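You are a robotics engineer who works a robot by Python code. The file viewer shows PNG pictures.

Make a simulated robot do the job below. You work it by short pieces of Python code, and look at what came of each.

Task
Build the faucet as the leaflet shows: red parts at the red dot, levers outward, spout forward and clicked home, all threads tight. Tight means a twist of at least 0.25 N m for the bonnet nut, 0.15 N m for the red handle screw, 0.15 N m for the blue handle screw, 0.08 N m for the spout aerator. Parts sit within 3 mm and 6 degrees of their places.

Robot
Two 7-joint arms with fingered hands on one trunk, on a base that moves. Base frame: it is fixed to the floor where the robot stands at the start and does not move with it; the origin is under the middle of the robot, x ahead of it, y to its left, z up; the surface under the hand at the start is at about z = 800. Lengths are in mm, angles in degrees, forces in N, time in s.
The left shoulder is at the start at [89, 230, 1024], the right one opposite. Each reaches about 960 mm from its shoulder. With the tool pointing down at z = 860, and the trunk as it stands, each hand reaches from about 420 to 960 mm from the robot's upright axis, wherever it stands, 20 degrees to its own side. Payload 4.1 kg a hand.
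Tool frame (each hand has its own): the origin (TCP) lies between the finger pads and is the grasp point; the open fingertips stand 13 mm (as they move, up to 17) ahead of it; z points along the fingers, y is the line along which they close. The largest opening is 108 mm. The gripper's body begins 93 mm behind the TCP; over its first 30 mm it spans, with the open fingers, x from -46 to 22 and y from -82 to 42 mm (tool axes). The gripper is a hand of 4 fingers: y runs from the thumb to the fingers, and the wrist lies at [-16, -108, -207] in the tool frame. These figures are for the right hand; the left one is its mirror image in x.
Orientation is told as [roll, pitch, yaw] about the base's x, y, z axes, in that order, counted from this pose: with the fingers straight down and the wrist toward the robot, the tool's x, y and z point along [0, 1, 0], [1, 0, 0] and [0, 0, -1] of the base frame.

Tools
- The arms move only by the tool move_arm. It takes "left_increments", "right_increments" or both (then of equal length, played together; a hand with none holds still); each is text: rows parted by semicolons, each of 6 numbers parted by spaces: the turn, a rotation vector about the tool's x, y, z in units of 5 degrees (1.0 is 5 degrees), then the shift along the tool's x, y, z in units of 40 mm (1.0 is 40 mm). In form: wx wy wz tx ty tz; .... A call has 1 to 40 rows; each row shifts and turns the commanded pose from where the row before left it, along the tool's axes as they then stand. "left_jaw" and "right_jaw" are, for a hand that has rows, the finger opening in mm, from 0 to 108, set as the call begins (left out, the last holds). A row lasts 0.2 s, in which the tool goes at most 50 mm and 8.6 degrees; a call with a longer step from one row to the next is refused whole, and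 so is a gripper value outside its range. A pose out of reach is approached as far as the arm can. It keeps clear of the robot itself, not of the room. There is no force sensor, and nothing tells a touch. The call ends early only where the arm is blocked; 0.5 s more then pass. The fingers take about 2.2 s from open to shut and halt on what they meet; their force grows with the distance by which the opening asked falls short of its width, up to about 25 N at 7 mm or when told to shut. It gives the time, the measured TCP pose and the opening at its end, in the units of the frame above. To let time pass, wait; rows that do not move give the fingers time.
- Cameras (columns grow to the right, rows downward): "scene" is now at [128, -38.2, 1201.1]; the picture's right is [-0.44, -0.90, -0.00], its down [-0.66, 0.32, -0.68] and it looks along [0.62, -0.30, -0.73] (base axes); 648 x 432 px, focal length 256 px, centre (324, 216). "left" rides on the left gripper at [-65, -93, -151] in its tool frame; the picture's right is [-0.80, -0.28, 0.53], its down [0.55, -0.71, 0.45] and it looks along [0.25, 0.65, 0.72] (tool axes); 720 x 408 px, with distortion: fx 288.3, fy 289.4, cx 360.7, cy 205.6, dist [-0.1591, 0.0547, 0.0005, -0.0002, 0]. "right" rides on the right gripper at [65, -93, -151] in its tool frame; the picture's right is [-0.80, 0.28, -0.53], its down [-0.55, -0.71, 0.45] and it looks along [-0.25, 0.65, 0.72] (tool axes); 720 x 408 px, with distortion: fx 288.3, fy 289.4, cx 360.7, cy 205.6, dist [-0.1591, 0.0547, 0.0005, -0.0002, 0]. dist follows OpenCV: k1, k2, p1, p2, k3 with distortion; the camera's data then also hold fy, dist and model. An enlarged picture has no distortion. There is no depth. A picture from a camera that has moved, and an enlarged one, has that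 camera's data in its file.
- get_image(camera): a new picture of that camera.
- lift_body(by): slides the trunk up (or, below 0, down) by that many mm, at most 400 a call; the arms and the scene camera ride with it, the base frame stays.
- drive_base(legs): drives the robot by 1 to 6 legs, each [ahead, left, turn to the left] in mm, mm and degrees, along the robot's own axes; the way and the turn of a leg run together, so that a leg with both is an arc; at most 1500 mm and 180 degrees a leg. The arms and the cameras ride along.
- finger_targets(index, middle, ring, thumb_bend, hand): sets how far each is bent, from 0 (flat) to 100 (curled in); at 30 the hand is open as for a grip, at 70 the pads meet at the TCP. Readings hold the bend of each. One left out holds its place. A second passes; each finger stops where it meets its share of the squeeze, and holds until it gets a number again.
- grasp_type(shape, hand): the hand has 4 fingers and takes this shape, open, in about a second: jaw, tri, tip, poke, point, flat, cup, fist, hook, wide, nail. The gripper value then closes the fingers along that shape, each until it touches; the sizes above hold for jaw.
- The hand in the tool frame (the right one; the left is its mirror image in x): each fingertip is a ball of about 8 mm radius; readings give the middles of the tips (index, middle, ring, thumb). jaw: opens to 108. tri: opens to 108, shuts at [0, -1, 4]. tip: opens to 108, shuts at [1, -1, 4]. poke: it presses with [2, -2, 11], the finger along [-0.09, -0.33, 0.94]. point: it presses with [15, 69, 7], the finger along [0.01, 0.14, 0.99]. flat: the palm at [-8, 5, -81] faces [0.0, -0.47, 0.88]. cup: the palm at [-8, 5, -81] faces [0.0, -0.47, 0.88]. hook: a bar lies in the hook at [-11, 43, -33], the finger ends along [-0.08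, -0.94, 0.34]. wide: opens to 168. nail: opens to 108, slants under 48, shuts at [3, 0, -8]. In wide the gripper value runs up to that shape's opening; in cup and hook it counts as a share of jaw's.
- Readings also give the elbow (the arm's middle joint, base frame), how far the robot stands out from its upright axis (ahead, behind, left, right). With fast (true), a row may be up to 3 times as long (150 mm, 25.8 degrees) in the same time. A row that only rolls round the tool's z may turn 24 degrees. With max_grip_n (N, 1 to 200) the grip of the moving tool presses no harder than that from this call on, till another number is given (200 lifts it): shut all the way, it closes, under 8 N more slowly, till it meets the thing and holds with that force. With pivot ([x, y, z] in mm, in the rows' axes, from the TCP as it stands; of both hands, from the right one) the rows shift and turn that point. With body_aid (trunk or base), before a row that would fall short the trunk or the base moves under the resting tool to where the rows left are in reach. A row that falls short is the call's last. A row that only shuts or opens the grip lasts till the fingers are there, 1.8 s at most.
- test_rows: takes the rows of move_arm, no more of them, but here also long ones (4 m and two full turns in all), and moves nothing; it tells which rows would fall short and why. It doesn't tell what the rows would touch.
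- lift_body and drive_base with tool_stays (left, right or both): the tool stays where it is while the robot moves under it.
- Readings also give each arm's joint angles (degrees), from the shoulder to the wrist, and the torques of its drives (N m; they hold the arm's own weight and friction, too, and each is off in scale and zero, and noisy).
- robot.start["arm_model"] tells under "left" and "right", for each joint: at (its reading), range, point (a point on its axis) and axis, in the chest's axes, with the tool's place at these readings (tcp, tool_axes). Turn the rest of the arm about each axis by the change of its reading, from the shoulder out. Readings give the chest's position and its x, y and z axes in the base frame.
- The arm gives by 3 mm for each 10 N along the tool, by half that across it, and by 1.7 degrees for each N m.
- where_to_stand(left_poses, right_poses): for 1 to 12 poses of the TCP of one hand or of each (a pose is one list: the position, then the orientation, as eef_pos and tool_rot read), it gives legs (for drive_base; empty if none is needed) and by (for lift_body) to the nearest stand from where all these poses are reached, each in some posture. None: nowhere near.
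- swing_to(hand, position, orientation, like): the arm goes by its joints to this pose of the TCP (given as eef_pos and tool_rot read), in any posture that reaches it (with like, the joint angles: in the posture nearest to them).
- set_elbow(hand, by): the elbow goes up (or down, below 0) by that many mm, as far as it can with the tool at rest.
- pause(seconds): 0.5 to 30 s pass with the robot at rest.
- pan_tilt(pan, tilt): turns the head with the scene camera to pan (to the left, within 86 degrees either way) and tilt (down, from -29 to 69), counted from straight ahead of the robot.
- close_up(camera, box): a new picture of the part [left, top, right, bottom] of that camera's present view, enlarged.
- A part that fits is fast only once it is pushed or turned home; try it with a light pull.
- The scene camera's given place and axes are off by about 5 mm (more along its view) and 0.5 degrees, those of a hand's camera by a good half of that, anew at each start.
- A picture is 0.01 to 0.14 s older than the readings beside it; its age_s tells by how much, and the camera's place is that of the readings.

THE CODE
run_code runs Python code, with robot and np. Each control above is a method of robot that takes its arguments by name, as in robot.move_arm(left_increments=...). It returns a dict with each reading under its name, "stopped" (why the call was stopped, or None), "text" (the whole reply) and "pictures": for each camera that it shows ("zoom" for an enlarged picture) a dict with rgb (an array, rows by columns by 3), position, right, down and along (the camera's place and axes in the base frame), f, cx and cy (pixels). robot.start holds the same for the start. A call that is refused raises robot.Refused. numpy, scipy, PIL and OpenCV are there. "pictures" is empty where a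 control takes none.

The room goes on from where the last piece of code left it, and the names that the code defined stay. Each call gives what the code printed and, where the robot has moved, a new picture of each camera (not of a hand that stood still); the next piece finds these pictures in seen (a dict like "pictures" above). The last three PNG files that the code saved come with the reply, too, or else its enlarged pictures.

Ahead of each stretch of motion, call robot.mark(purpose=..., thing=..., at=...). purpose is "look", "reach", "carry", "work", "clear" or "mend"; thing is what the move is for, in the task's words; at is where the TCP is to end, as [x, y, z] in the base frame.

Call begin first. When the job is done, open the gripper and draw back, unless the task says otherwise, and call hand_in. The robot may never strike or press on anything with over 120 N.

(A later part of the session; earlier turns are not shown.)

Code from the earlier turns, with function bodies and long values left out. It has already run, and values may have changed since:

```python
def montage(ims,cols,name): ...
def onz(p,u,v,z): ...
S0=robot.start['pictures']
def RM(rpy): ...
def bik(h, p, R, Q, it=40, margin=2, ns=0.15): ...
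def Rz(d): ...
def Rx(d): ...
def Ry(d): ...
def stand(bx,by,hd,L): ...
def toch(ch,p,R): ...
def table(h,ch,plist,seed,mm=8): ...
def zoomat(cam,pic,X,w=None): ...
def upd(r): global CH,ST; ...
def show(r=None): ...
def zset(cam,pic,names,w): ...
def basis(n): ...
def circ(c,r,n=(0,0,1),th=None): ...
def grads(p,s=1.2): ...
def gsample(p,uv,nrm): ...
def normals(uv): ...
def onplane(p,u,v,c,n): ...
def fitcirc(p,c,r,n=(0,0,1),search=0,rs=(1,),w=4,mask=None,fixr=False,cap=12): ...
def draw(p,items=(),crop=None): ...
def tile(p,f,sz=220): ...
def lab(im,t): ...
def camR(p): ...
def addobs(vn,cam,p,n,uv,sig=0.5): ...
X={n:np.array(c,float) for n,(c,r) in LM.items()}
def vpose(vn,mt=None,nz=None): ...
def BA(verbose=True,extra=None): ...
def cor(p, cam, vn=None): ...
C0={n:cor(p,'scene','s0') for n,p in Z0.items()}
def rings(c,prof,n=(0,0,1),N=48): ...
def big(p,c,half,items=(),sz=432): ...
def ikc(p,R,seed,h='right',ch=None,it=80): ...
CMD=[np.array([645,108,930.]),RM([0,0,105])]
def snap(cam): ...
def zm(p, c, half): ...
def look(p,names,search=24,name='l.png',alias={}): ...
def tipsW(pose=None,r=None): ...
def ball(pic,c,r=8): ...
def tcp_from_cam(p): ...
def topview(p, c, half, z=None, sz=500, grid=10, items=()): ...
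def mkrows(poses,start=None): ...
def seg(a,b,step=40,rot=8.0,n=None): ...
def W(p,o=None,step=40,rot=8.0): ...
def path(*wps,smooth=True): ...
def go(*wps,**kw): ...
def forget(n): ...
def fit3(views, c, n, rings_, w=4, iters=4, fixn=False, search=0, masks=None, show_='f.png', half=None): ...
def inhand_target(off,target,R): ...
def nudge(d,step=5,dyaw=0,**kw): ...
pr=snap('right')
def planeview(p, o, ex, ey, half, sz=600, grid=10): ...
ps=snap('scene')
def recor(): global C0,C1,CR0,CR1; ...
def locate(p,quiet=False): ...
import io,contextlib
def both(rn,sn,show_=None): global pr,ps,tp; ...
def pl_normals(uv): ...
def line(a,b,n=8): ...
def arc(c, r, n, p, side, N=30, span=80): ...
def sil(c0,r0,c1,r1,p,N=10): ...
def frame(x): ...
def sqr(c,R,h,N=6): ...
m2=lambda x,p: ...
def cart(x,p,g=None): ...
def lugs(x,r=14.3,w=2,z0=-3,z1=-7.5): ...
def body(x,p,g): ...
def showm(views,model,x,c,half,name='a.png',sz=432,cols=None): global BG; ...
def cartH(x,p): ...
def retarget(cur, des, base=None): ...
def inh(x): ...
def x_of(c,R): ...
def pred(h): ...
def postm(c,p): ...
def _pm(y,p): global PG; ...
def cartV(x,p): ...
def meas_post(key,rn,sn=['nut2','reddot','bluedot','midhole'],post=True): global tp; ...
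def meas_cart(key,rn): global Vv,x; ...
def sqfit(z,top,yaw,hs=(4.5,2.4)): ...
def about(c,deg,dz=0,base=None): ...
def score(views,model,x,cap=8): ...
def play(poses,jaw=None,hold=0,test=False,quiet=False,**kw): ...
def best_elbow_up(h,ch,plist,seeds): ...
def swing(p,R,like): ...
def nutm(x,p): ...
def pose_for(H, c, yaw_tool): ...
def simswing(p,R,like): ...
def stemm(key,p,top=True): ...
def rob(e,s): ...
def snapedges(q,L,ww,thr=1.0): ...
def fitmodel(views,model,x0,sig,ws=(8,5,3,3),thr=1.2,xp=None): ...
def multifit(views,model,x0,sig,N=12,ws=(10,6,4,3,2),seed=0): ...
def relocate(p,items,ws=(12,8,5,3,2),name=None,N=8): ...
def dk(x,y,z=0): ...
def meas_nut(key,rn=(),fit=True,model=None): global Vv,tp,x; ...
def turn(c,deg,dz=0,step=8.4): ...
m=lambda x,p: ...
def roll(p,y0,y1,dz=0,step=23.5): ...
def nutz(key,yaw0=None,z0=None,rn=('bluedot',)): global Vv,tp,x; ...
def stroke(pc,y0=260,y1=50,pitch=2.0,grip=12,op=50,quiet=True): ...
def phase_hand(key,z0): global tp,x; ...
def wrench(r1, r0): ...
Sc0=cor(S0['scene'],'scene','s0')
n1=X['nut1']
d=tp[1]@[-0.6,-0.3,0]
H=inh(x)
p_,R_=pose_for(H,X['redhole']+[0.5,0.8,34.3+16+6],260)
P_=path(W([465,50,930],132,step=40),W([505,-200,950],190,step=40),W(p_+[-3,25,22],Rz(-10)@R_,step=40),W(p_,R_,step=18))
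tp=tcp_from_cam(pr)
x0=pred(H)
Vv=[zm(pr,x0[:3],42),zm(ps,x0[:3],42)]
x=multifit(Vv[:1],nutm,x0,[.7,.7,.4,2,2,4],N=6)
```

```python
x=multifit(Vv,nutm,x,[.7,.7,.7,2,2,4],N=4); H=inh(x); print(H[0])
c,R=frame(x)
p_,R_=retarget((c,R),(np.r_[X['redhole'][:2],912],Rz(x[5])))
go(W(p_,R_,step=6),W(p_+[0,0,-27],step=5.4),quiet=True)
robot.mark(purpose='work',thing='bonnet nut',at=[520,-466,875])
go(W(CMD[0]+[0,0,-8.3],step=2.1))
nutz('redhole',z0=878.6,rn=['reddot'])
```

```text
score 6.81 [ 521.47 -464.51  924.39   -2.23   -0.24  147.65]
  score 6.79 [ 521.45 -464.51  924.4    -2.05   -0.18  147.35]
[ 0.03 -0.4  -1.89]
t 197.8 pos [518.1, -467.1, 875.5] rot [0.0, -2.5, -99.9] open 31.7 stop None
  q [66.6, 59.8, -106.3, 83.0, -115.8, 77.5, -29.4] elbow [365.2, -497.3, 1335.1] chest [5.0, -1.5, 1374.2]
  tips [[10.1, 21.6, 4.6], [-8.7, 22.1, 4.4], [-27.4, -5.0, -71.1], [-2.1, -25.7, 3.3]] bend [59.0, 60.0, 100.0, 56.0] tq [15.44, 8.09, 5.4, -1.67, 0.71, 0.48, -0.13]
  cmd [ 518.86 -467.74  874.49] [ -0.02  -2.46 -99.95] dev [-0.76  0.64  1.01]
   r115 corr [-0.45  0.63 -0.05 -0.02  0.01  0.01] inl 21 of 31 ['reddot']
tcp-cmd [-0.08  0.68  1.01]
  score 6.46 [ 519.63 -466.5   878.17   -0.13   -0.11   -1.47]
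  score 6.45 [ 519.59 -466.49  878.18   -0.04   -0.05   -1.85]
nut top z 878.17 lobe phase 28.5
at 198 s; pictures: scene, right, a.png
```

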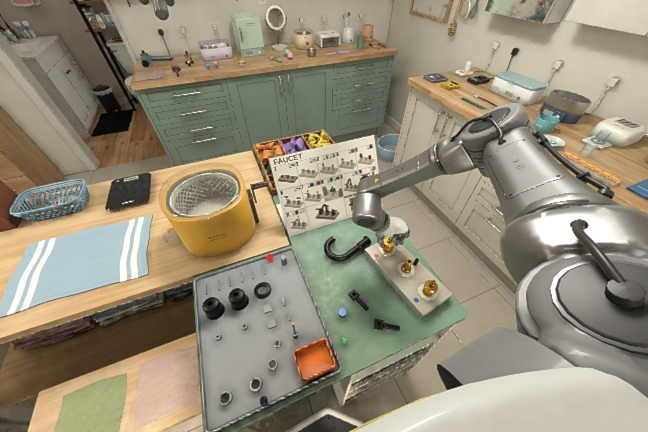

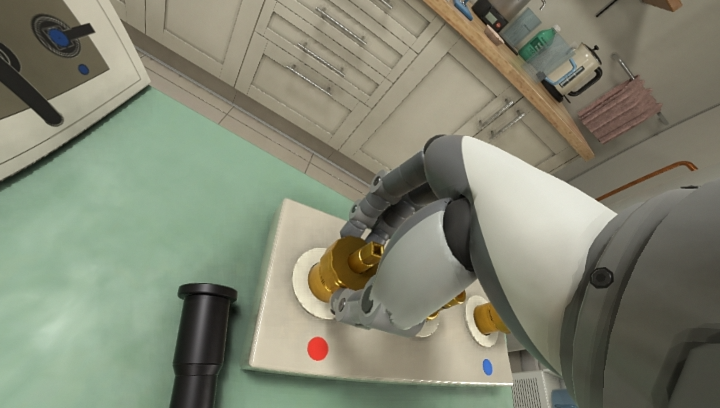

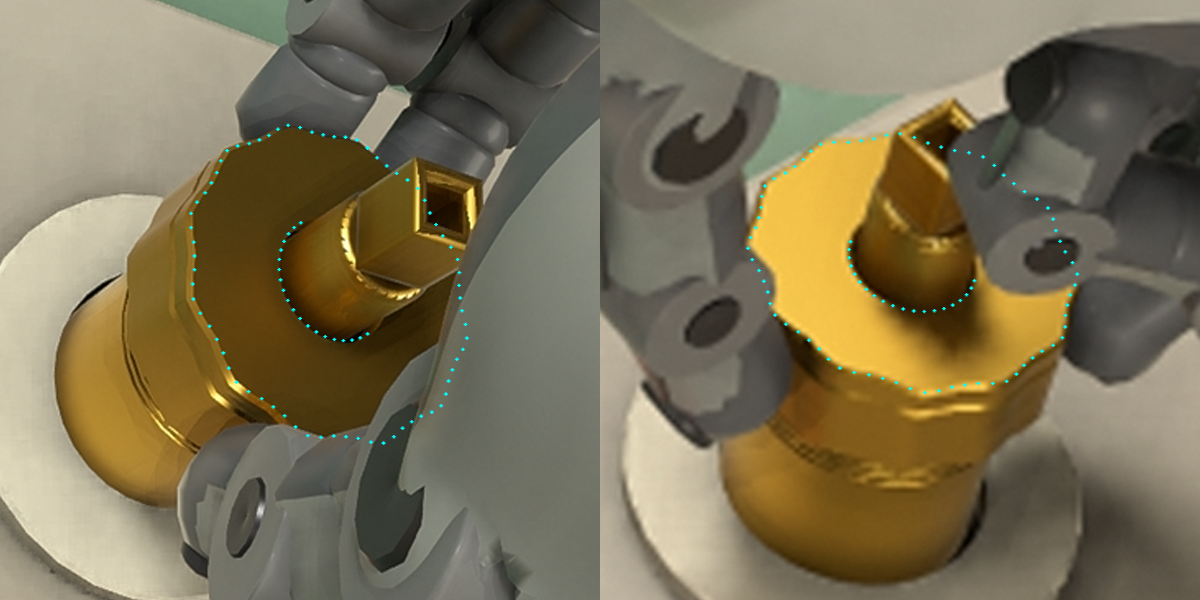

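```python
cc=CMD[0]+CMD[1]@H[0]
play(turn(cc,-220,-1.2))
nutz('redhole',z0=877.3,rn=['reddot','midhole','guidehole'])
```

```text
t 203.7 pos [519.2, -466.7, 875.2] rot [0.3, -2.6, 40.0] open 30.0 stop None
  q [20.8, 76.2, -64.7, 81.1, -33.6, 20.8, 93.1] elbow [173.4, -597.1, 1275.9] chest [5.9, -2.8, 1375.0]
  tips [[10.1, 21.6, 4.6], [-9.7, 21.9, 5.4], [-27.4, -5.0, -71.1], [-2.2, -24.7, 3.2]] bend [59.0, 59.0, 100.0, 57.0] tq [7.35, 17.18, 6.56, -0.35, 0.53, 0.59, 0.06]
  cmd [ 519.36 -466.99  873.29] [-0.02 -2.46 40.05] dev [-0.16  0.29  1.91]
   r117 corr [ 0.49  0.39  0.35  0.05 -0.03 -0.01] inl 28 of 35 ['reddot', 'midhole']
tcp-cmd [-0.01  0.23  2.14]
  score 6.63 [ 519.59 -466.47  877.52    0.1    -0.09   -9.24]
  score 6.63 [ 519.58 -466.47  877.56    0.05   -0.11   -8.56]
nut top z 877.52 lobe phase 20.8
at 204 s; pictures: scene, right, a.png
```

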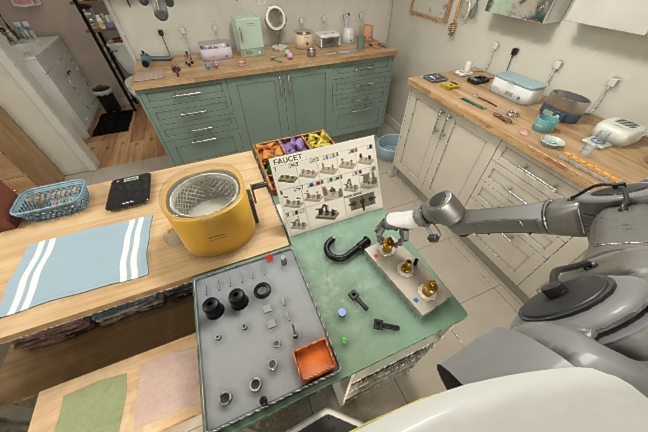

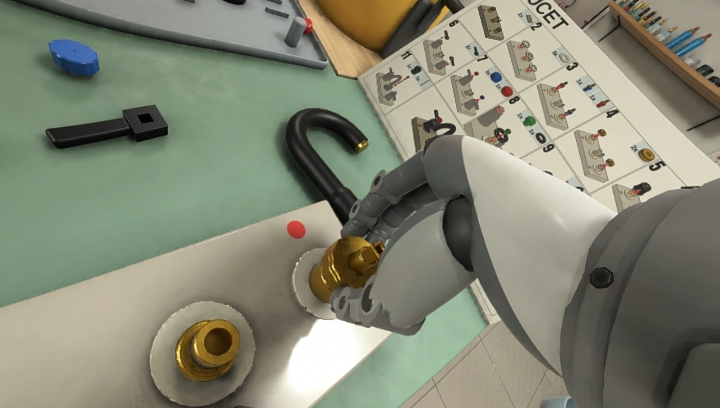

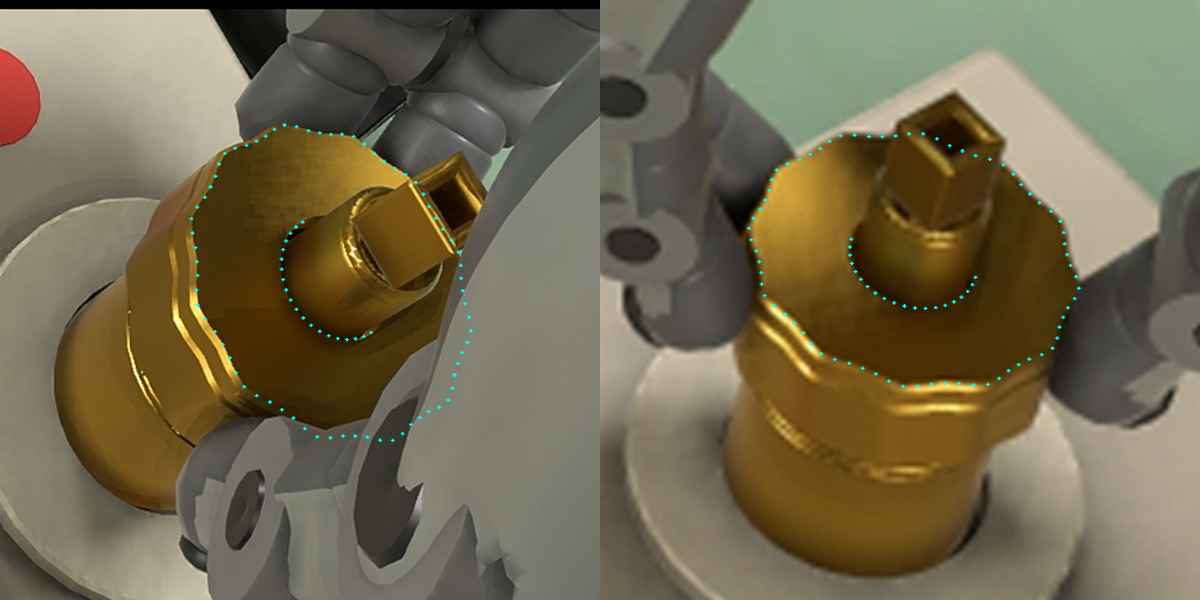

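```python
pc=np.array([519.7,-466.5,874.3])
play([tuple(CMD)]+seg(tuple(CMD),(pc,RM([0,0,46])),rot=8.3)+roll(pc,46,265),jaw=50,quiet=True)
play([tuple(CMD)]+roll(pc,265,40,-.94),jaw=0,max_grip_n=12)
for k in (1,2): stroke(pc-[0,0,.94*k],265,40,pitch=1.5)
nutz('redhole',z0=874.7,rn=['reddot','midhole','guidehole'])
```

```text
t 211.1 pos [521.3, -467.2, 875.2] rot [0.0, 0.3, 40.2] open 32.2 stop None
  q [25.3, 77.0, -69.9, 81.1, -37.3, 20.2, 98.6] elbow [179.3, -600.0, 1285.3] chest [4.8, -2.7, 1375.0]
  tips [[8.7, 23.0, 4.5], [-10.1, 21.8, 3.7], [-27.8, -3.5, -71.3], [-2.7, -24.6, 2.9]] bend [59.0, 60.0, 100.0, 58.0] tq [9.3, 15.73, 6.99, 0.1, 0.75, 0.65, 0.14]
  cmd [ 519.7  -466.5   873.36] [ 0.  0. 40.] dev [ 1.6  -0.7   1.84]
t 218.5 pos [519.9, -466.6, 874.2] rot [0.1, -0.1, 40.1] open 32.4 stop None
  q [24.3, 76.5, -68.3, 80.7, -38.3, 20.6, 99.0] elbow [178.9, -597.2, 1282.2] chest [5.9, -3.8, 1375.6]
  tips [[8.9, 22.4, 3.9], [-10.0, 22.6, 4.2], [-27.2, -4.3, -70.5], [-1.5, -24.4, 2.5]] bend [59.0, 60.0, 100.0, 57.0] tq [9.68, 14.21, 7.28, 1.31, 0.89, 0.78, 0.19]
  cmd [ 519.7  -466.5   872.42] [ 0.  0. 40.] dev [ 0.2  -0.1   1.78]
t 225.9 pos [520.0, -468.2, 872.4] rot [0.3, 0.0, 40.2] open 32.2 stop None
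  q [23.7, 76.3, -67.3, 80.4, -39.1, 21.3, 99.5] elbow [179.2, -598.3, 1280.5] chest [4.7, -2.7, 1375.3]
  tips [[9.9, 24.1, 3.7], [-10.4, 21.8, 4.6], [-27.5, -6.0, -70.9], [-1.8, -25.0, 2.9]] bend [58.0, 59.0, 100.0, 57.0] tq [10.72, 15.39, 7.99, -0.16, 0.88, 0.29, 0.14]
  cmd [ 519.7  -466.5   871.48] [ 0.  0. 40.] dev [ 0.3  -1.7   0.92]
   r119 corr [-0.46 -0.5  -0.55 -0.02 -0.02 -0.  ] inl 26 of 31 ['reddot', 'midhole']
tcp-cmd [ 0.   -0.88  1.45]
  score 6.65 [ 519.52 -466.49  874.8    -0.09   -0.     -1.64]
  score 6.65 [ 519.48 -466.51  874.72   -0.06   -0.09   22.76]
nut top z 874.8 lobe phase 28.4
at 226 s; pictures: scene, a.png
```

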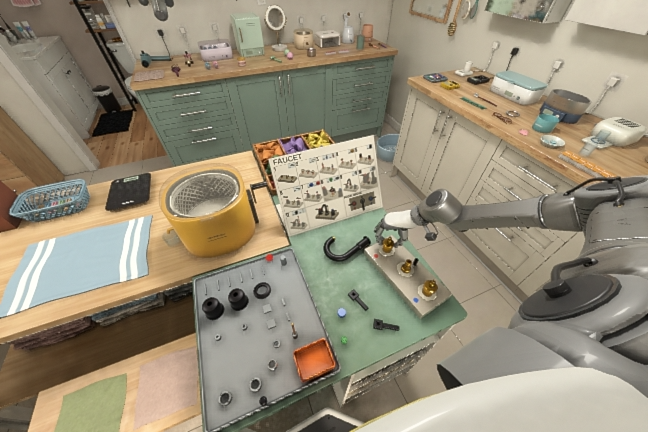

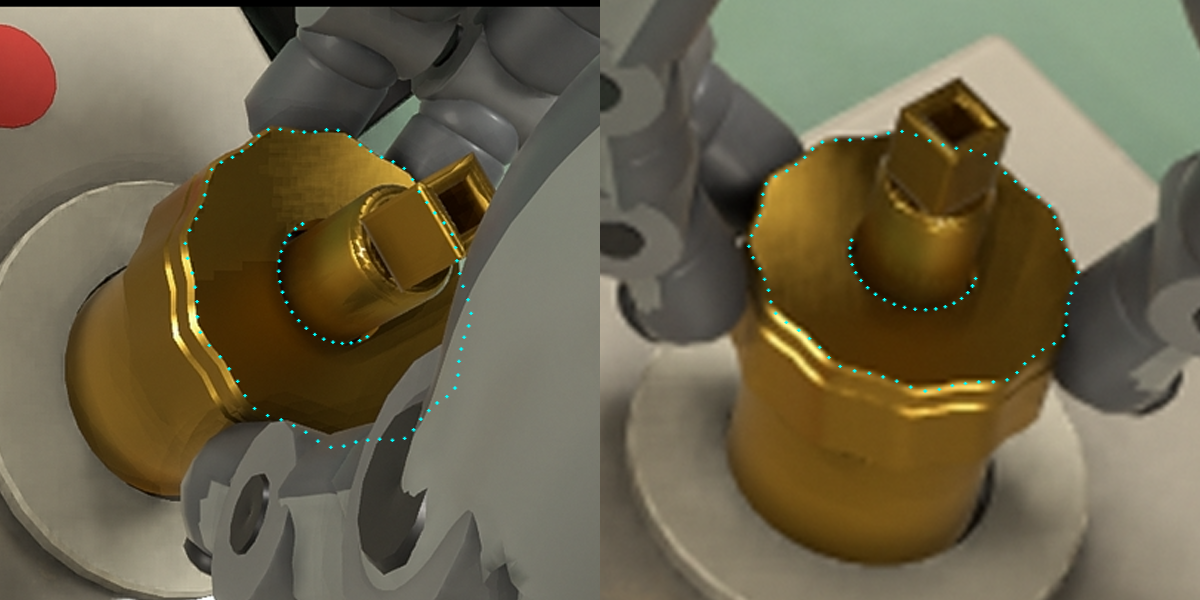

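```python
pc=np.array([519.7,-466.3,871.5])
play([tuple(CMD)]+roll(pc,40,270),jaw=50,quiet=True)
P_=roll(pc,270,82,-.8); P_+=roll(P_[-1][0],82,45,-.15,step=10)
play([tuple(CMD)]+P_,jaw=0,max_grip_n=20)
nutz('redhole',z0=873.9,rn=['reddot','midhole','guidehole'])
```

```text
t 233.3 pos [520.4, -467.1, 874.3] rot [0.0, 0.0, 44.7] open 29.0 stop None
  q [23.6, 75.4, -66.1, 78.5, -39.3, 25.3, 95.4] elbow [182.3, -596.2, 1275.8] chest [5.3, -2.4, 1376.1]
  tips [[10.3, 21.7, 4.5], [-9.6, 21.7, 3.7], [-27.8, -3.8, -71.8], [-2.0, -24.5, 3.2]] bend [59.0, 59.0, 100.0, 57.0] tq [9.87, 15.54, 8.0, 0.47, 1.1, 0.4, 0.13]
  cmd [ 519.7  -466.3   870.55] [ 0.  0. 45.] dev [ 0.7  -0.8   3.75]
   r121 corr [-0.07 -1.4   0.   -0.03  0.01 -0.  ] inl 29 of 36 ['reddot', 'midhole']
tcp-cmd [-0.42 -0.39  1.66]
  score 6.23 [ 519.55 -466.31  873.95   -0.18   -0.02   -9.79]
  score 6.23 [ 519.55 -466.32  873.96   -0.15    0.     -9.4 ]
nut top z 873.95 lobe phase 20.2
at 233 s; pictures: scene, right, a.png
```

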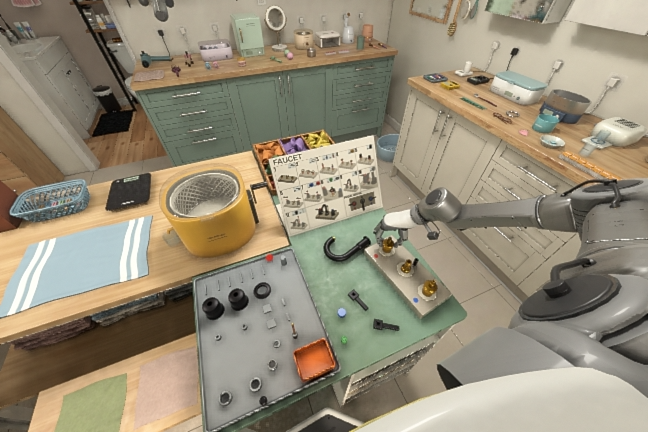

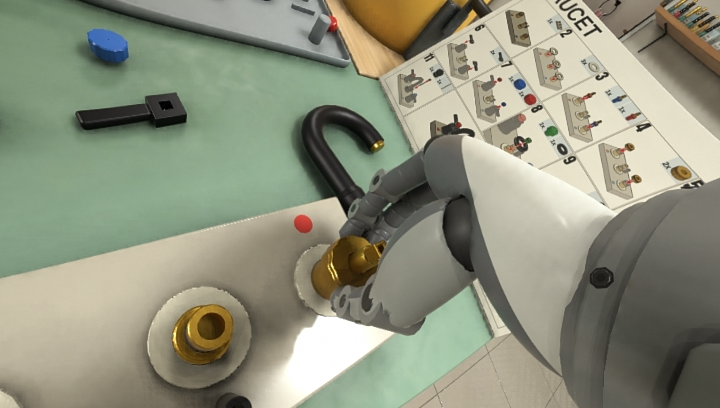

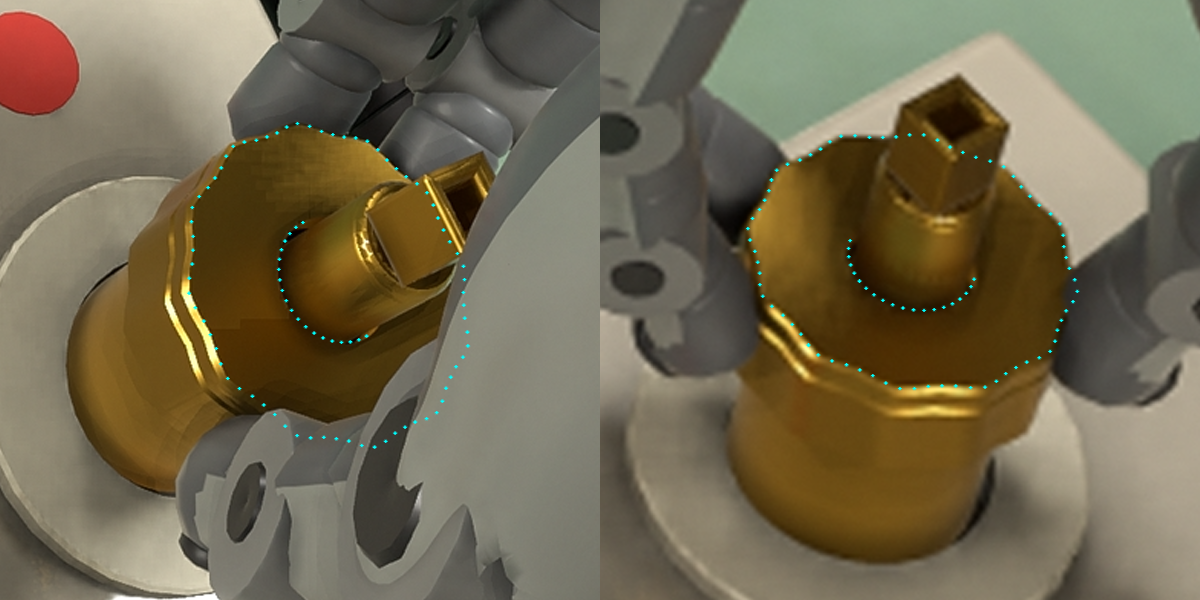

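```python
pc=np.array([519.7,-466.3,870.8])
play([tuple(CMD)]+roll(pc,45,110),jaw=50,quiet=True)
play([tuple(CMD)]+roll(pc,110,60,0,step=7.2),jaw=0,max_grip_n=200)
nutz('redhole',z0=873.9,rn=['reddot','midhole','guidehole'])
```

```text
t 238.5 pos [521.7, -467.0, 871.7] rot [0.1, 0.1, 61.0] open 28.2 stop None
  q [25.8, 72.3, -64.5, 71.1, -40.7, 40.4, 82.6] elbow [199.7, -584.8, 1261.8] chest [7.0, -3.4, 1375.1]
  tips [[9.9, 22.5, 3.3], [-10.0, 21.1, 3.8], [-27.0, -4.2, -71.6], [-2.6, -25.3, 3.4]] bend [60.0, 61.0, 100.0, 57.0] tq [8.85, 15.97, 6.8, 0.79, 1.51, 1.47, 0.63]
  cmd [ 519.7 -466.3  870.8] [ 0.  0. 60.] dev [ 2.  -0.7  0.9]
   r123 corr [-0.41 -0.67 -0.61  0.01 -0.05 -0.03] inl 21 of 34 ['reddot', 'midhole', 'guidehole']
tcp-cmd [ 0.66 -0.8   1.22]
  score 6.36 [ 519.59 -466.38  873.81   -0.09   -0.06   11.59]
  score 6.36 [ 519.63 -466.31  873.72   -0.07   -0.02  -14.04]
nut top z 873.81 lobe phase 11.6
at 238 s; pictures: scene, right, a.png
```

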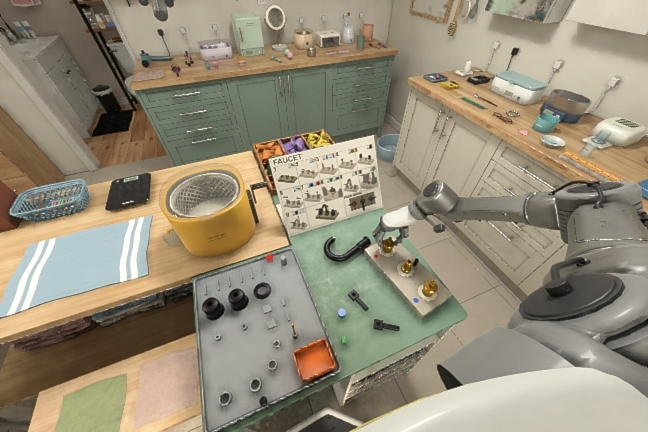

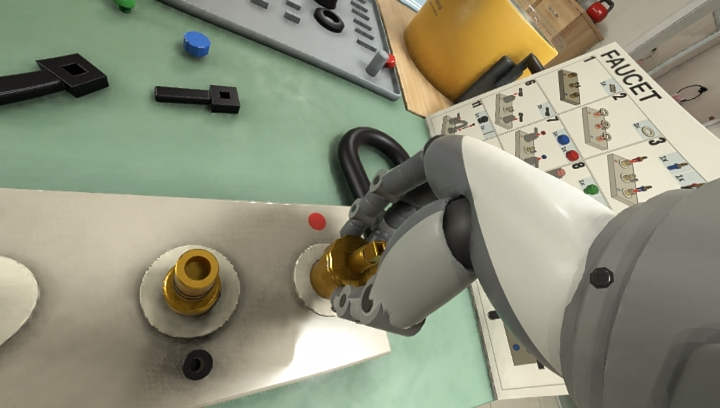

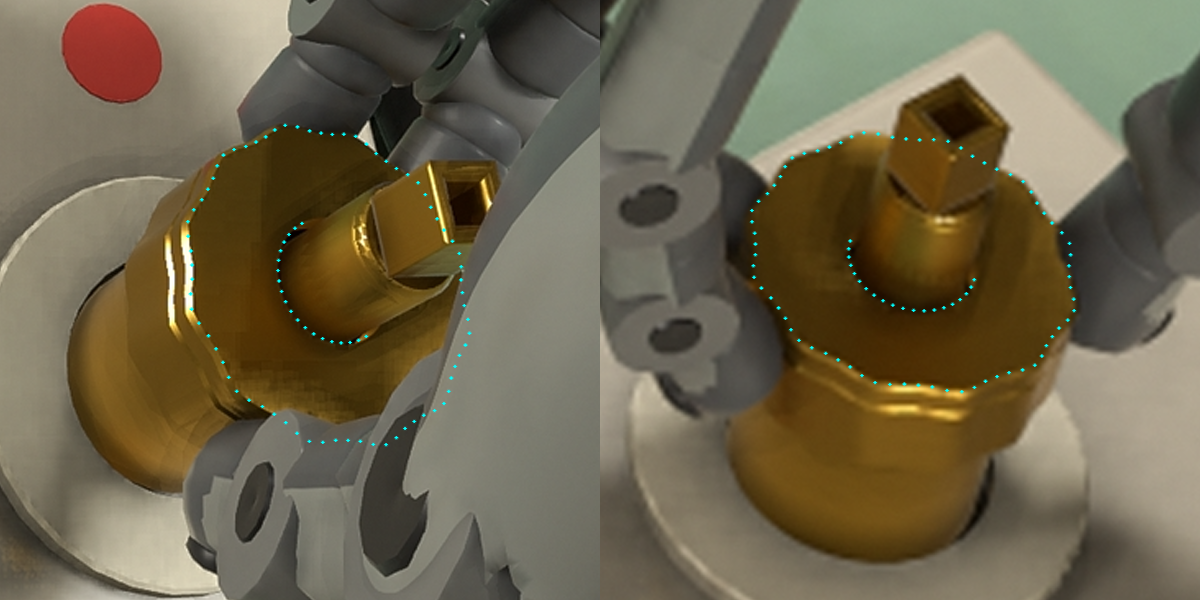

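```python
robot.mark(purpose='clear',thing='bonnet nut',at=[520,-466,935])
play([tuple(CMD)]+path(W(CMD[0]+[0,0,20],62,step=20),W(CMD[0]+[0,0,65],72,step=45)),jaw=60,quiet=True)
robot.mark(purpose='reach',thing='handle bell',at=[574,127,850])
upd(robot.lift_body(by=-110,tool_stays='right')); show()
both(['reddot','midhole','guidehole','bluedot','bell1','bell2'],['bell1','bell2','reddot','bluedot','midhole'])
Vb=[C0['bell1'],zm(pr,X['bell1']-[0,0,25],45),zm(ps,X['bell1']-[0,0,25],45)]
prof=[(0,7.7),(-1.5,17),(-4,21),(-20,22.5),(-35,24),(-47,26.5),(-54,27)]
montage([big(p,X['bell1']-[0,0,27],42,rings(X['bell1'],prof),600)['img'] for p in Vb],3,'a.png')
```

```text
t 243.3 pos [518.8, -467.6, 937.0] rot [0.0, 0.0, 72.2] open 60.2 stop None
  q [35.9, 87.8, -62.6, 84.0, -42.3, 54.8, 88.2] elbow [179.9, -607.5, 1262.2] chest [5.9, -3.3, 1264.3]
  tips [[10.2, 36.9, 3.9], [-8.6, 38.6, 4.0], [-26.5, -6.6, -60.0], [-5.3, -38.9, 2.7]] bend [48.0, 48.0, 95.0, 48.0] tq [11.2, 16.19, 9.24, -2.43, 1.42, 0.13, -0.05]
   r125 corr [ 0.28 -0.63 -0.21 -0.05  0.02 -0.01] used ['reddot', 'midhole', 'guidehole', 'bluedot', 'bell1', 'bell2'] bad []
   s126 corr [ 0.04 -0.01  0.01  0.   -0.    0.  ] used ['bell1', 'bell2', 'reddot', 'bluedot', 'midhole'] bad []
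tcp by cam [ 518.22 -466.69  937.44] [ 0.03 -0.05 72.08] vs cmd [-1.48 -0.39  1.64]
at 243 s; pictures: scene, right, left, a.png
```

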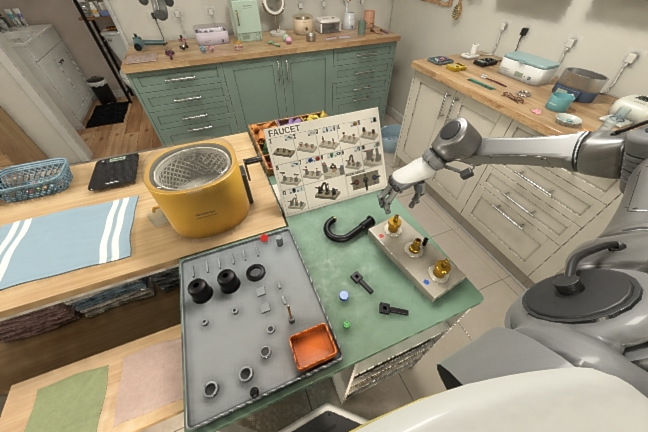

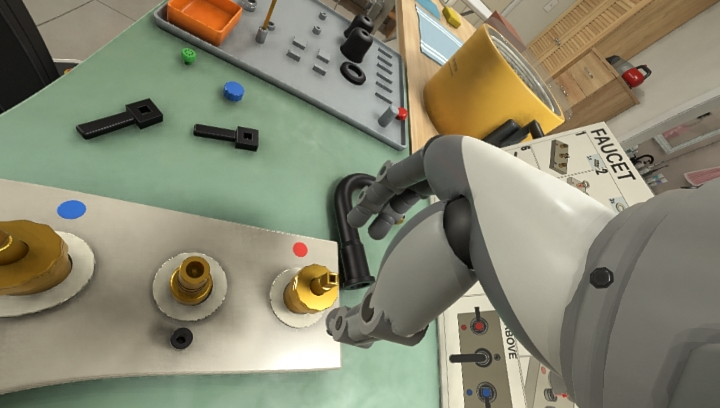

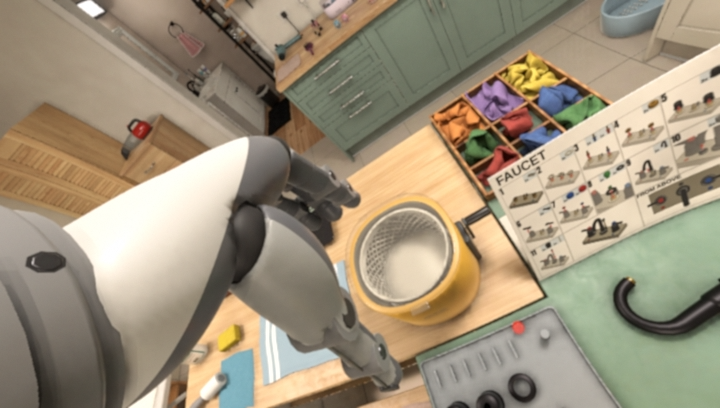

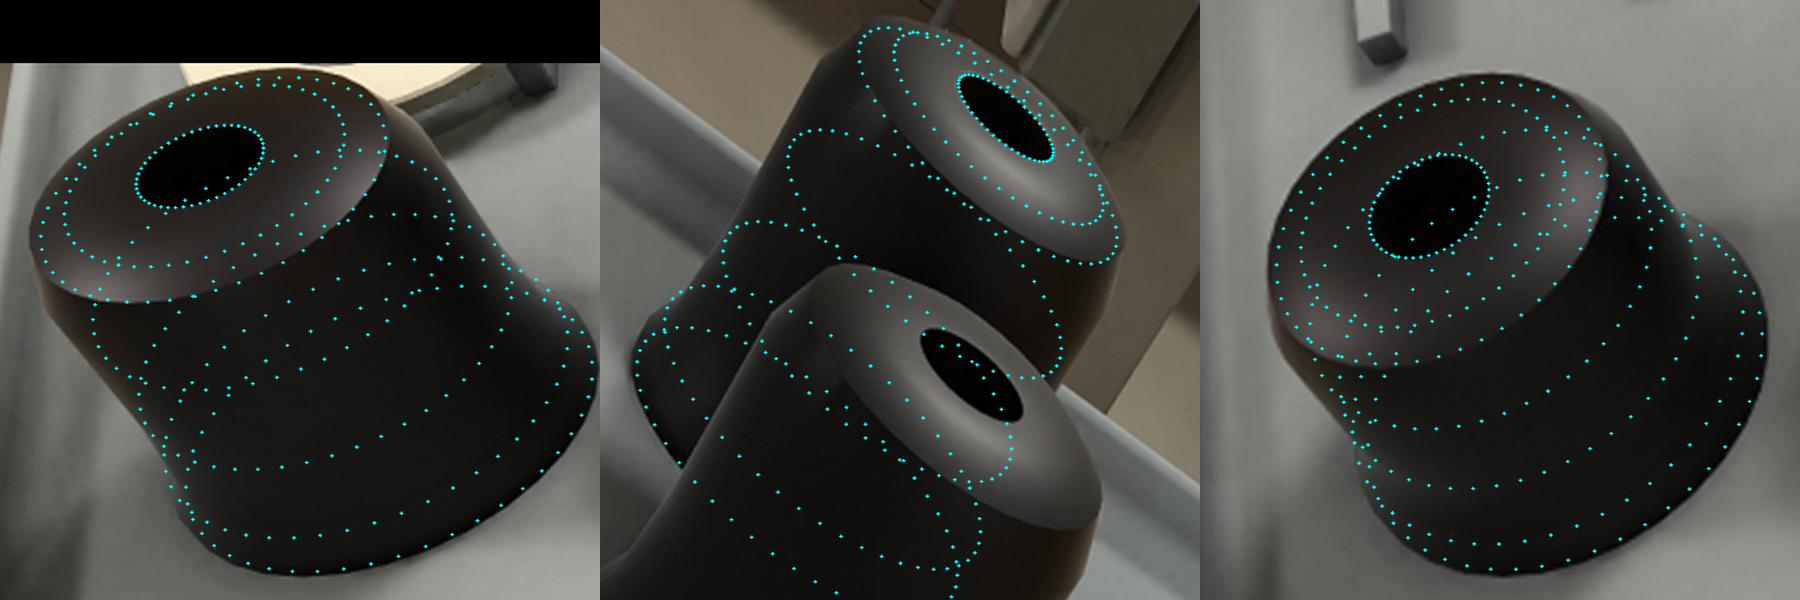

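```python
b=X['bell1']; CMD[0]=CMD[0]+[-0.7,0,1.2]
P_=path(W([525,-420,945],76,step=45),W([568,80,935],114,step=48),W([b[0],b[1],900],117,step=40),W([b[0]+.3,b[1]+.3,872],117,step=14))
play(P_,test=True); play(P_,jaw=62)
both(['bell1','bell2'],['bell2','reddot','bluedot','midhole']); print(tp[1].T@(b-tp[0]))
```

```text
every row is in reach
right fingertips at the last pose, as now bent (base frame): [[548.0, 155.0, 869.0], [564.0, 165.0, 869.0], [601.0, 133.0, 933.0], [595.0, 94.0, 870.0]]
t 247.5 pos [572.7, 129.0, 873.5] rot [0.1, 0.0, 117.1] open 61.1 stop None
  q [69.6, 15.5, -78.2, 54.4, -65.6, 61.7, 100.8] elbow [447.8, -232.1, 1145.6] chest [6.9, -0.2, 1264.9]
  tips [[9.5, 38.4, 4.0], [-9.2, 38.9, 4.1], [-26.5, -6.6, -60.0], [-5.3, -38.9, 2.7]] bend [47.0, 47.0, 95.0, 48.0] tq [22.08, 2.88, 8.58, 0.24, 1.5, -0.11, 0.04]
  cmd [574.7  126.84 872.  ] [  0.   0. 117.] dev [-2.    2.16  1.5 ]
   r127 corr [ 0.78  0.42 -0.23 -0.03  0.03  0.02] used ['bell1', 'bell2'] bad []
   s128 corr [-0.03  0.04  0.09  0.   -0.01 -0.01] used ['bell2', 'bluedot'] bad []
tcp by cam [572.92 128.23 873.64] [  0.17  -0.04 117.16] vs cmd [-1.78  1.39  1.64]
[-0.59 -2.19 16.58]
at 247 s; pictures: scene, right, 1072_zoom.png, 1073_zoom.png, 1074_zoom.png
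```

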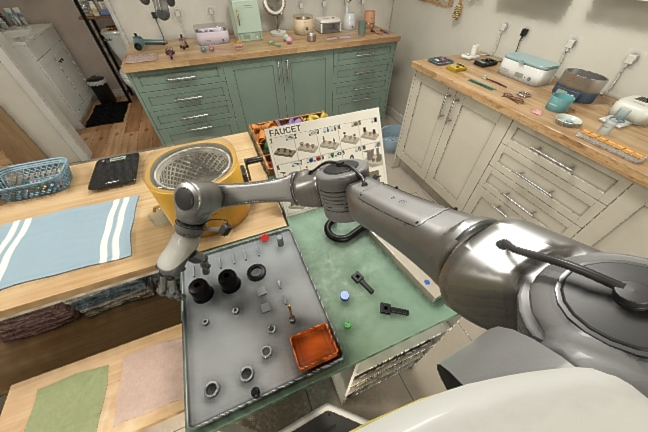

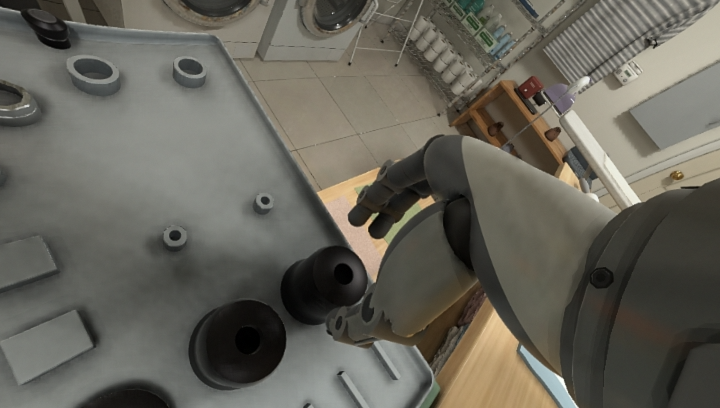

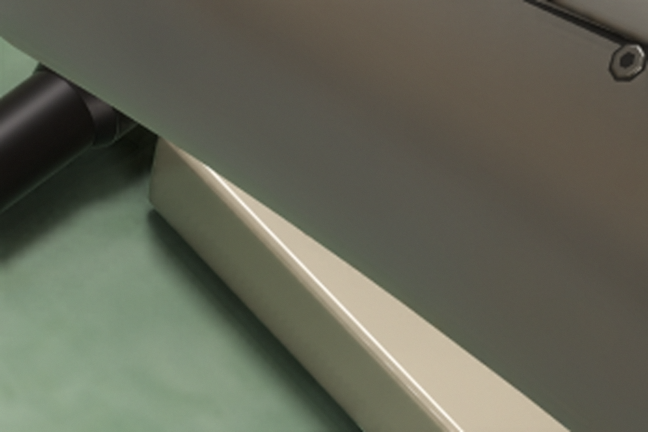

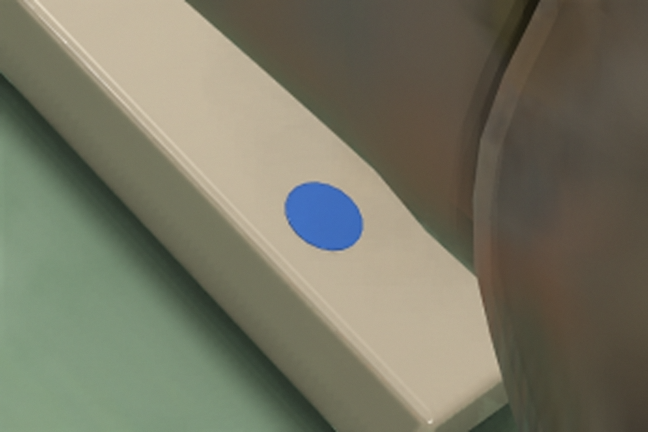

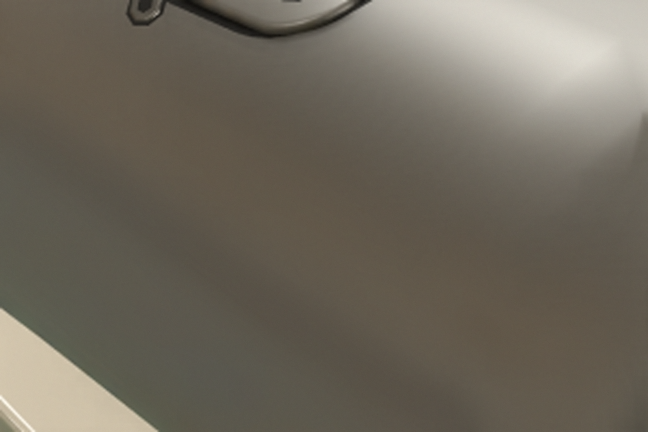

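```python
d=tp[1]@[-0.5,-2.0,0]; nudge([d[0],d[1],843-tp[0][2]],step=10.5,quiet=True)
play([],jaw=0,hold=1,max_grip_n=10)
forget('bell1')
robot.mark(purpose='carry',thing='handle bell',at=[520,-466,876])
H=(np.array([0,-0.3,-14.]),np.diag([1,-1,-1.]))
p_,R_=pose_for(H,X['redhole']+[1,0,34.3+54-6],62)
go(W(CMD[0]+[0,0,16],step=8),W(CMD[0]+[0,0,75],115,step=30),W([560,40,965],105,step=45),W(p_+[3,30,28],66,step=48),W(p_+[0,0,18],62,step=32),W(p_,62,step=9))
def bellm(x,p):
    c,R=frame(x); n=R[:,2]
    return [circ(c,7.7,n,np.linspace(0,2*np.pi,40,endpoint=False)),arc(c-BG_[0]*n,BG_[1],n,p,1,30,60)]+sil(c-14*n,BG_[2],c-32*n,BG_[3],p,8)
BG_=[53.7,27.2,23.7,23.9]
def _bm(y,p):
    global BG_; BG_=y; return bellm(np.r_[X['bell1'],0,0,0],p)
BG_=list(fitmodel([Vb[0],Vb[2]],_bm,BG_,[.2,1,1,1],ws=(6,4,3,2)))
both(['reddot','midhole','guidehole','bluedot'],['bell2','reddot','bluedot','midhole'])
x0=pred(H); Vv=[zm(pr,x0[:3]-[0,0,25],50),zm(ps,x0[:3]-[0,0,25],50)]
x=multifit(Vv,bellm,x0,[1,1,1,2,2,.01],N=10); showm(Vv,bellm,x,x[:3]-[0,0,32],55,sz=600)
c,R=frame(x); print(inh(x)[0],'top',c-X['redhole'],'bottom',c-54*R[:,2]-X['redhole'])
```

```text
t 250.4 pos [575.0, 125.4, 844.0] rot [0.0, 0.1, 117.1] open 45.5 stop None
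  q [67.3, 13.9, -78.8, 50.6, -65.6, 61.0, 97.1] elbow [441.9, -227.3, 1127.2] chest [6.8, -0.3, 1264.9]
  tips [[10.8, 28.0, 5.0], [-9.8, 29.4, 4.3], [-26.5, -6.6, -60.0], [-3.2, -32.3, 2.8]] bend [54.0, 54.0, 95.0, 52.0] tq [21.47, 2.11, 8.08, 0.11, 1.6, 0.01, -0.04]
  cmd [576.06 125.29 841.36] [  0.   0. 117.] dev [-1.06  0.11  2.64]
t 255.7 pos [520.5, -465.3, 936.4] rot [0.0, -0.3, 62.0] open 41.4 stop None
  q [34.0, 89.8, -62.6, 87.6, -41.7, 46.5, 95.9] elbow [172.1, -613.5, 1269.0] chest [5.3, -2.6, 1264.2]
  tips [[10.8, 28.0, 5.0], [-9.0, 27.7, 4.3], [-27.5, -3.9, -71.7], [-3.0, -29.5, 3.2]] bend [55.0, 55.0, 100.0, 55.0] tq [10.54, 17.66, 9.79, -2.11, 1.5, -0.01, -0.04]
  cmd [ 520.77 -466.13  935.34] [ 0.  0. 62.] dev [-0.27  0.83  1.06]
fit [53.74 28.04 24.3  24.35] inl 172 of 172
   r129 corr [ 0.29 -0.49 -1.27  0.02  0.01 -0.09] used ['reddot', 'midhole', 'guidehole', 'bluedot'] bad []
   s130 corr [-0.    0.01  0.07 -0.   -0.01 -0.01] used ['bell2', 'reddot', 'bluedot', 'midhole'] bad []
tcp by cam [ 520.64 -466.29  935.67] [ 0.11 -0.16 62.06] vs cmd [-0.13 -0.16  0.33]
  score 7.04 [ 521.5  -465.87  949.68   -0.8     0.15  152.06]
  score 7.04 [ 521.51 -465.88  949.68   -0.8     0.16  152.06]
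[ -0.54   0.81 -14.01] top [ 1.87  0.52 82.64] bottom [ 2.63  0.38 28.65]
at 256 s; pictures: scene, right, a.png
```

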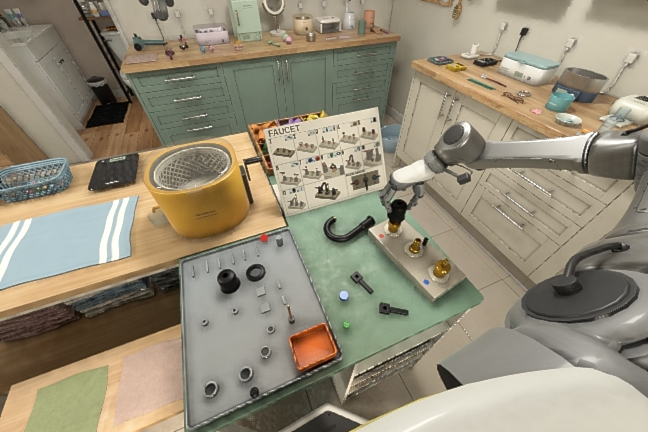

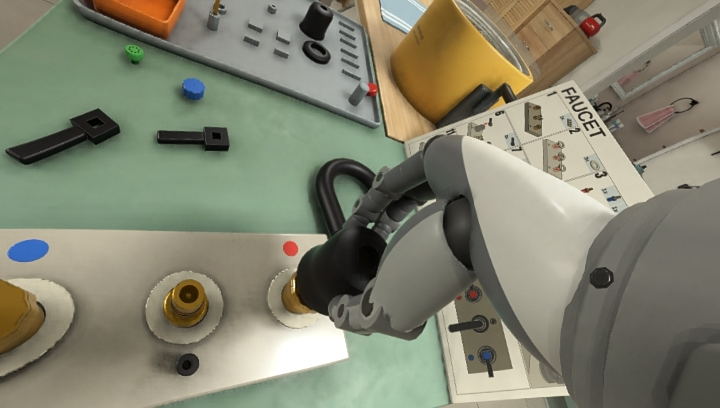

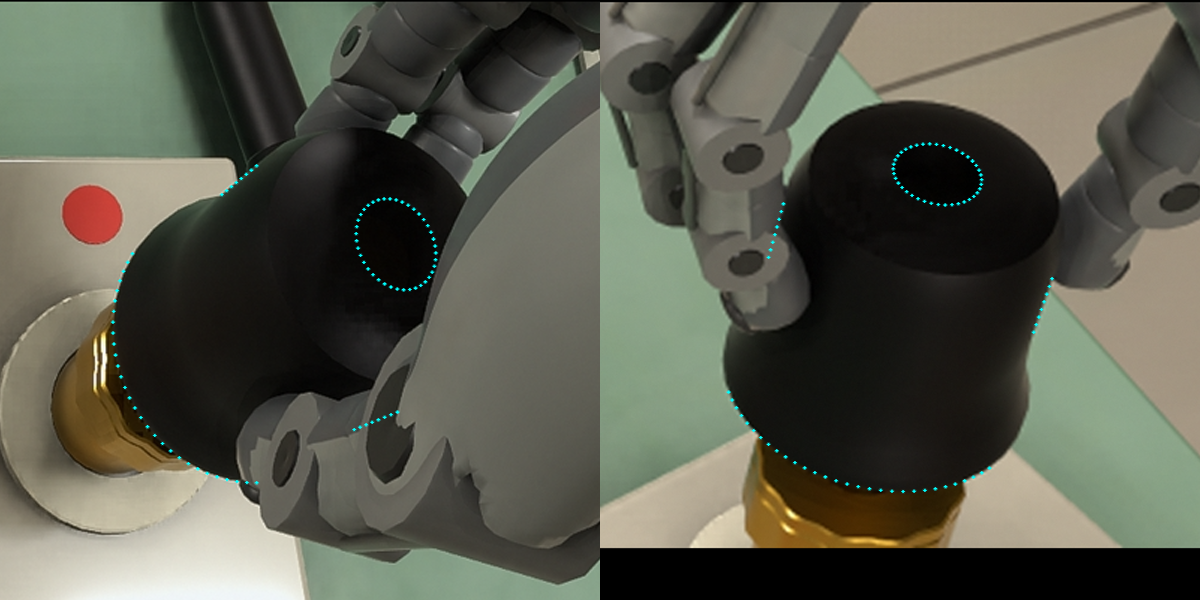

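```python
H=inh(x)
p_,R_=retarget(frame(x),(np.r_[X['redhole'][:2],936],Rz(x[5])))
go(W(p_,R_,step=7),W(p_+[0,0,-24],step=6),W(p_+[0,0,-48.3],step=4.1))
both(['reddot','midhole','guidehole','bluedot'],['bell2','reddot','bluedot','midhole'])
x0=pred(H); Vv=[zm(pr,x0[:3]-[0,0,25],50),zm(ps,x0[:3]-[0,0,25],50)]
x=multifit(Vv,bellm,x0,[1,1,1,2,2,.01],N=6); showm(Vv,bellm,x,x[:3]-[0,0,25],50,sz=600)
c,R=frame(x); print(inh(x)[0],'top',c-X['redhole'],'bottom',c-54*R[:,2]-X['redhole'])
```

```text
t 259.3 pos [517.4, -466.2, 874.4] rot [0.9, 0.3, 62.0] open 41.2 stop None
  q [31.1, 84.2, -63.9, 82.8, -42.0, 44.4, 92.1] elbow [186.0, -604.4, 1232.1] chest [5.0, -2.2, 1264.2]
  tips [[10.8, 28.0, 5.0], [-9.0, 27.7, 4.3], [-27.5, -3.9, -71.7], [-3.0, -29.5, 3.2]] bend [55.0, 55.0, 100.0, 55.0] tq [9.4, 16.03, 7.69, -2.05, 0.95, 0.36, 0.0]
  cmd [ 518.69 -466.62  873.37] [ 0.78  0.25 62.  ] dev [-1.29  0.42  1.03]
   r131 corr [ 0.2  -0.08 -0.32 -0.03 -0.01 -0.01] used ['reddot', 'midhole', 'guidehole'] bad []
   s132 corr [ 0.03 -0.01 -0.03 -0.   -0.    0.01] used ['bell2', 'reddot', 'bluedot', 'midhole'] bad []
tcp by cam [ 518.   -467.09  874.9 ] [ 0.99  0.23 62.05] vs cmd [-0.69 -0.48  1.54]
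  score 7.14 [ 519.61 -466.58  889.14    0.58   -0.14  152.05]
  score 7.13 [ 519.52 -466.51  889.09    0.43   -0.03  152.05]
[ -0.94   1.15 -14.26] top [-0.02 -0.18 22.11] bottom [ -0.56  -0.05 -31.89]
at 259 s; pictures: scene, right, a.png
```

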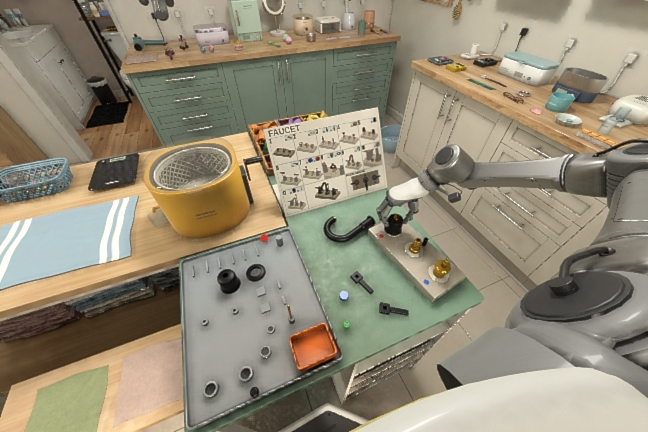

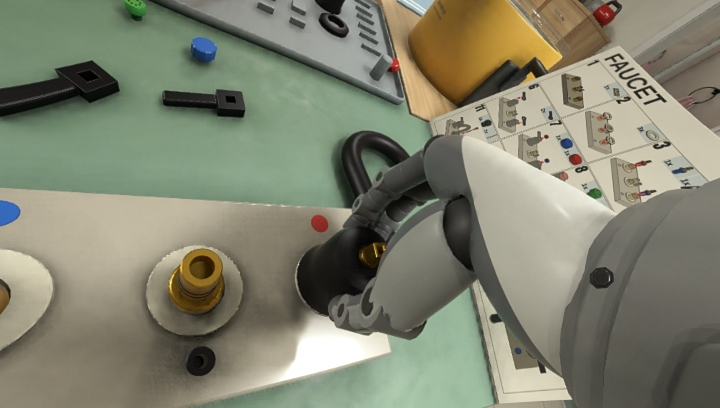

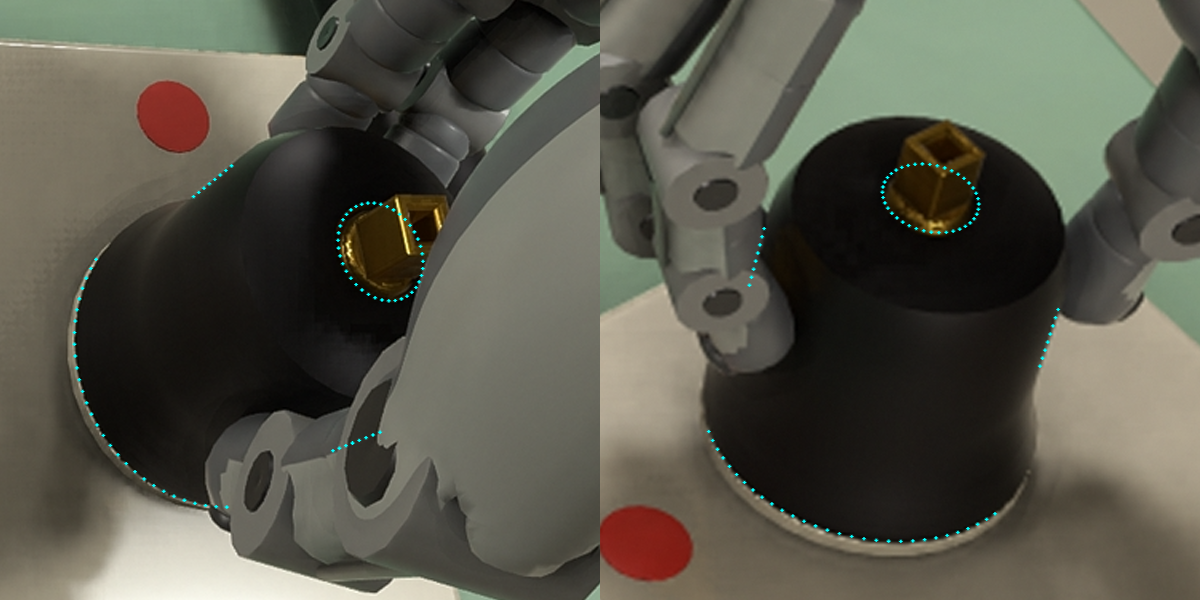

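```python
robot.mark(purpose='clear',thing='handle bell',at=[519,-466,935])
play([tuple(CMD)]+path(W(CMD[0]+[0,0,56],62,step=28)),jaw=63,quiet=True)
robot.mark(purpose='reach',thing='handle bell',at=[570,52,843])
b=X['bell2']
go(W([525,-420,945],66,step=45),W([565,10,930],98,step=48),W([b[0],b[1],900],100,step=40),W([b[0]+1,b[1]-1,871],100,step=14))
both(['bell2'],['bell2','reddot','bluedot','midhole']); print(tp[1].T@(b-tp[0]))
RG1=zm(pr,[571,-25,812],36); RG2=zm(ps,[571,-25,812],36)
montage([RG1['rgb'],RG2['rgb']],2,'a.png')
```

```text
t 265.8 pos [570.4, 50.5, 873.1] rot [0.0, 0.0, 100.0] open 63.1 stop None
  q [66.5, 30.8, -79.8, 73.2, -70.7, 49.2, 119.7] elbow [439.6, -334.5, 1153.2] chest [6.6, -0.7, 1261.5]
  tips [[8.5, 38.6, 4.0], [-9.1, 39.2, 3.4], [-27.6, -8.3, -60.3], [-3.9, -40.3, 3.1]] bend [47.0, 47.0, 95.0, 46.0] tq [20.51, 4.16, 9.56, 0.31, 1.46, -0.37, 0.0]
  cmd [570.99  50.72 871.  ] [  0.   0. 100.] dev [-0.59 -0.22  2.1 ]
   r133 corr [ 0.36 -0.82 -0.41 -0.02 -0.01  0.  ] used ['bell2'] bad []
   s134 corr [-0.02  0.04  0.05  0.   -0.   -0.  ] used ['bell2', 'reddot', 'bluedot', 'midhole'] bad []
tcp by cam [569.45  50.7  872.03] [ -0.04   0.   100.05] vs cmd [-1.54 -0.02  1.03]
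[-0.7   0.91 14.97]
at 266 s; pictures: scene, right, a.png
```

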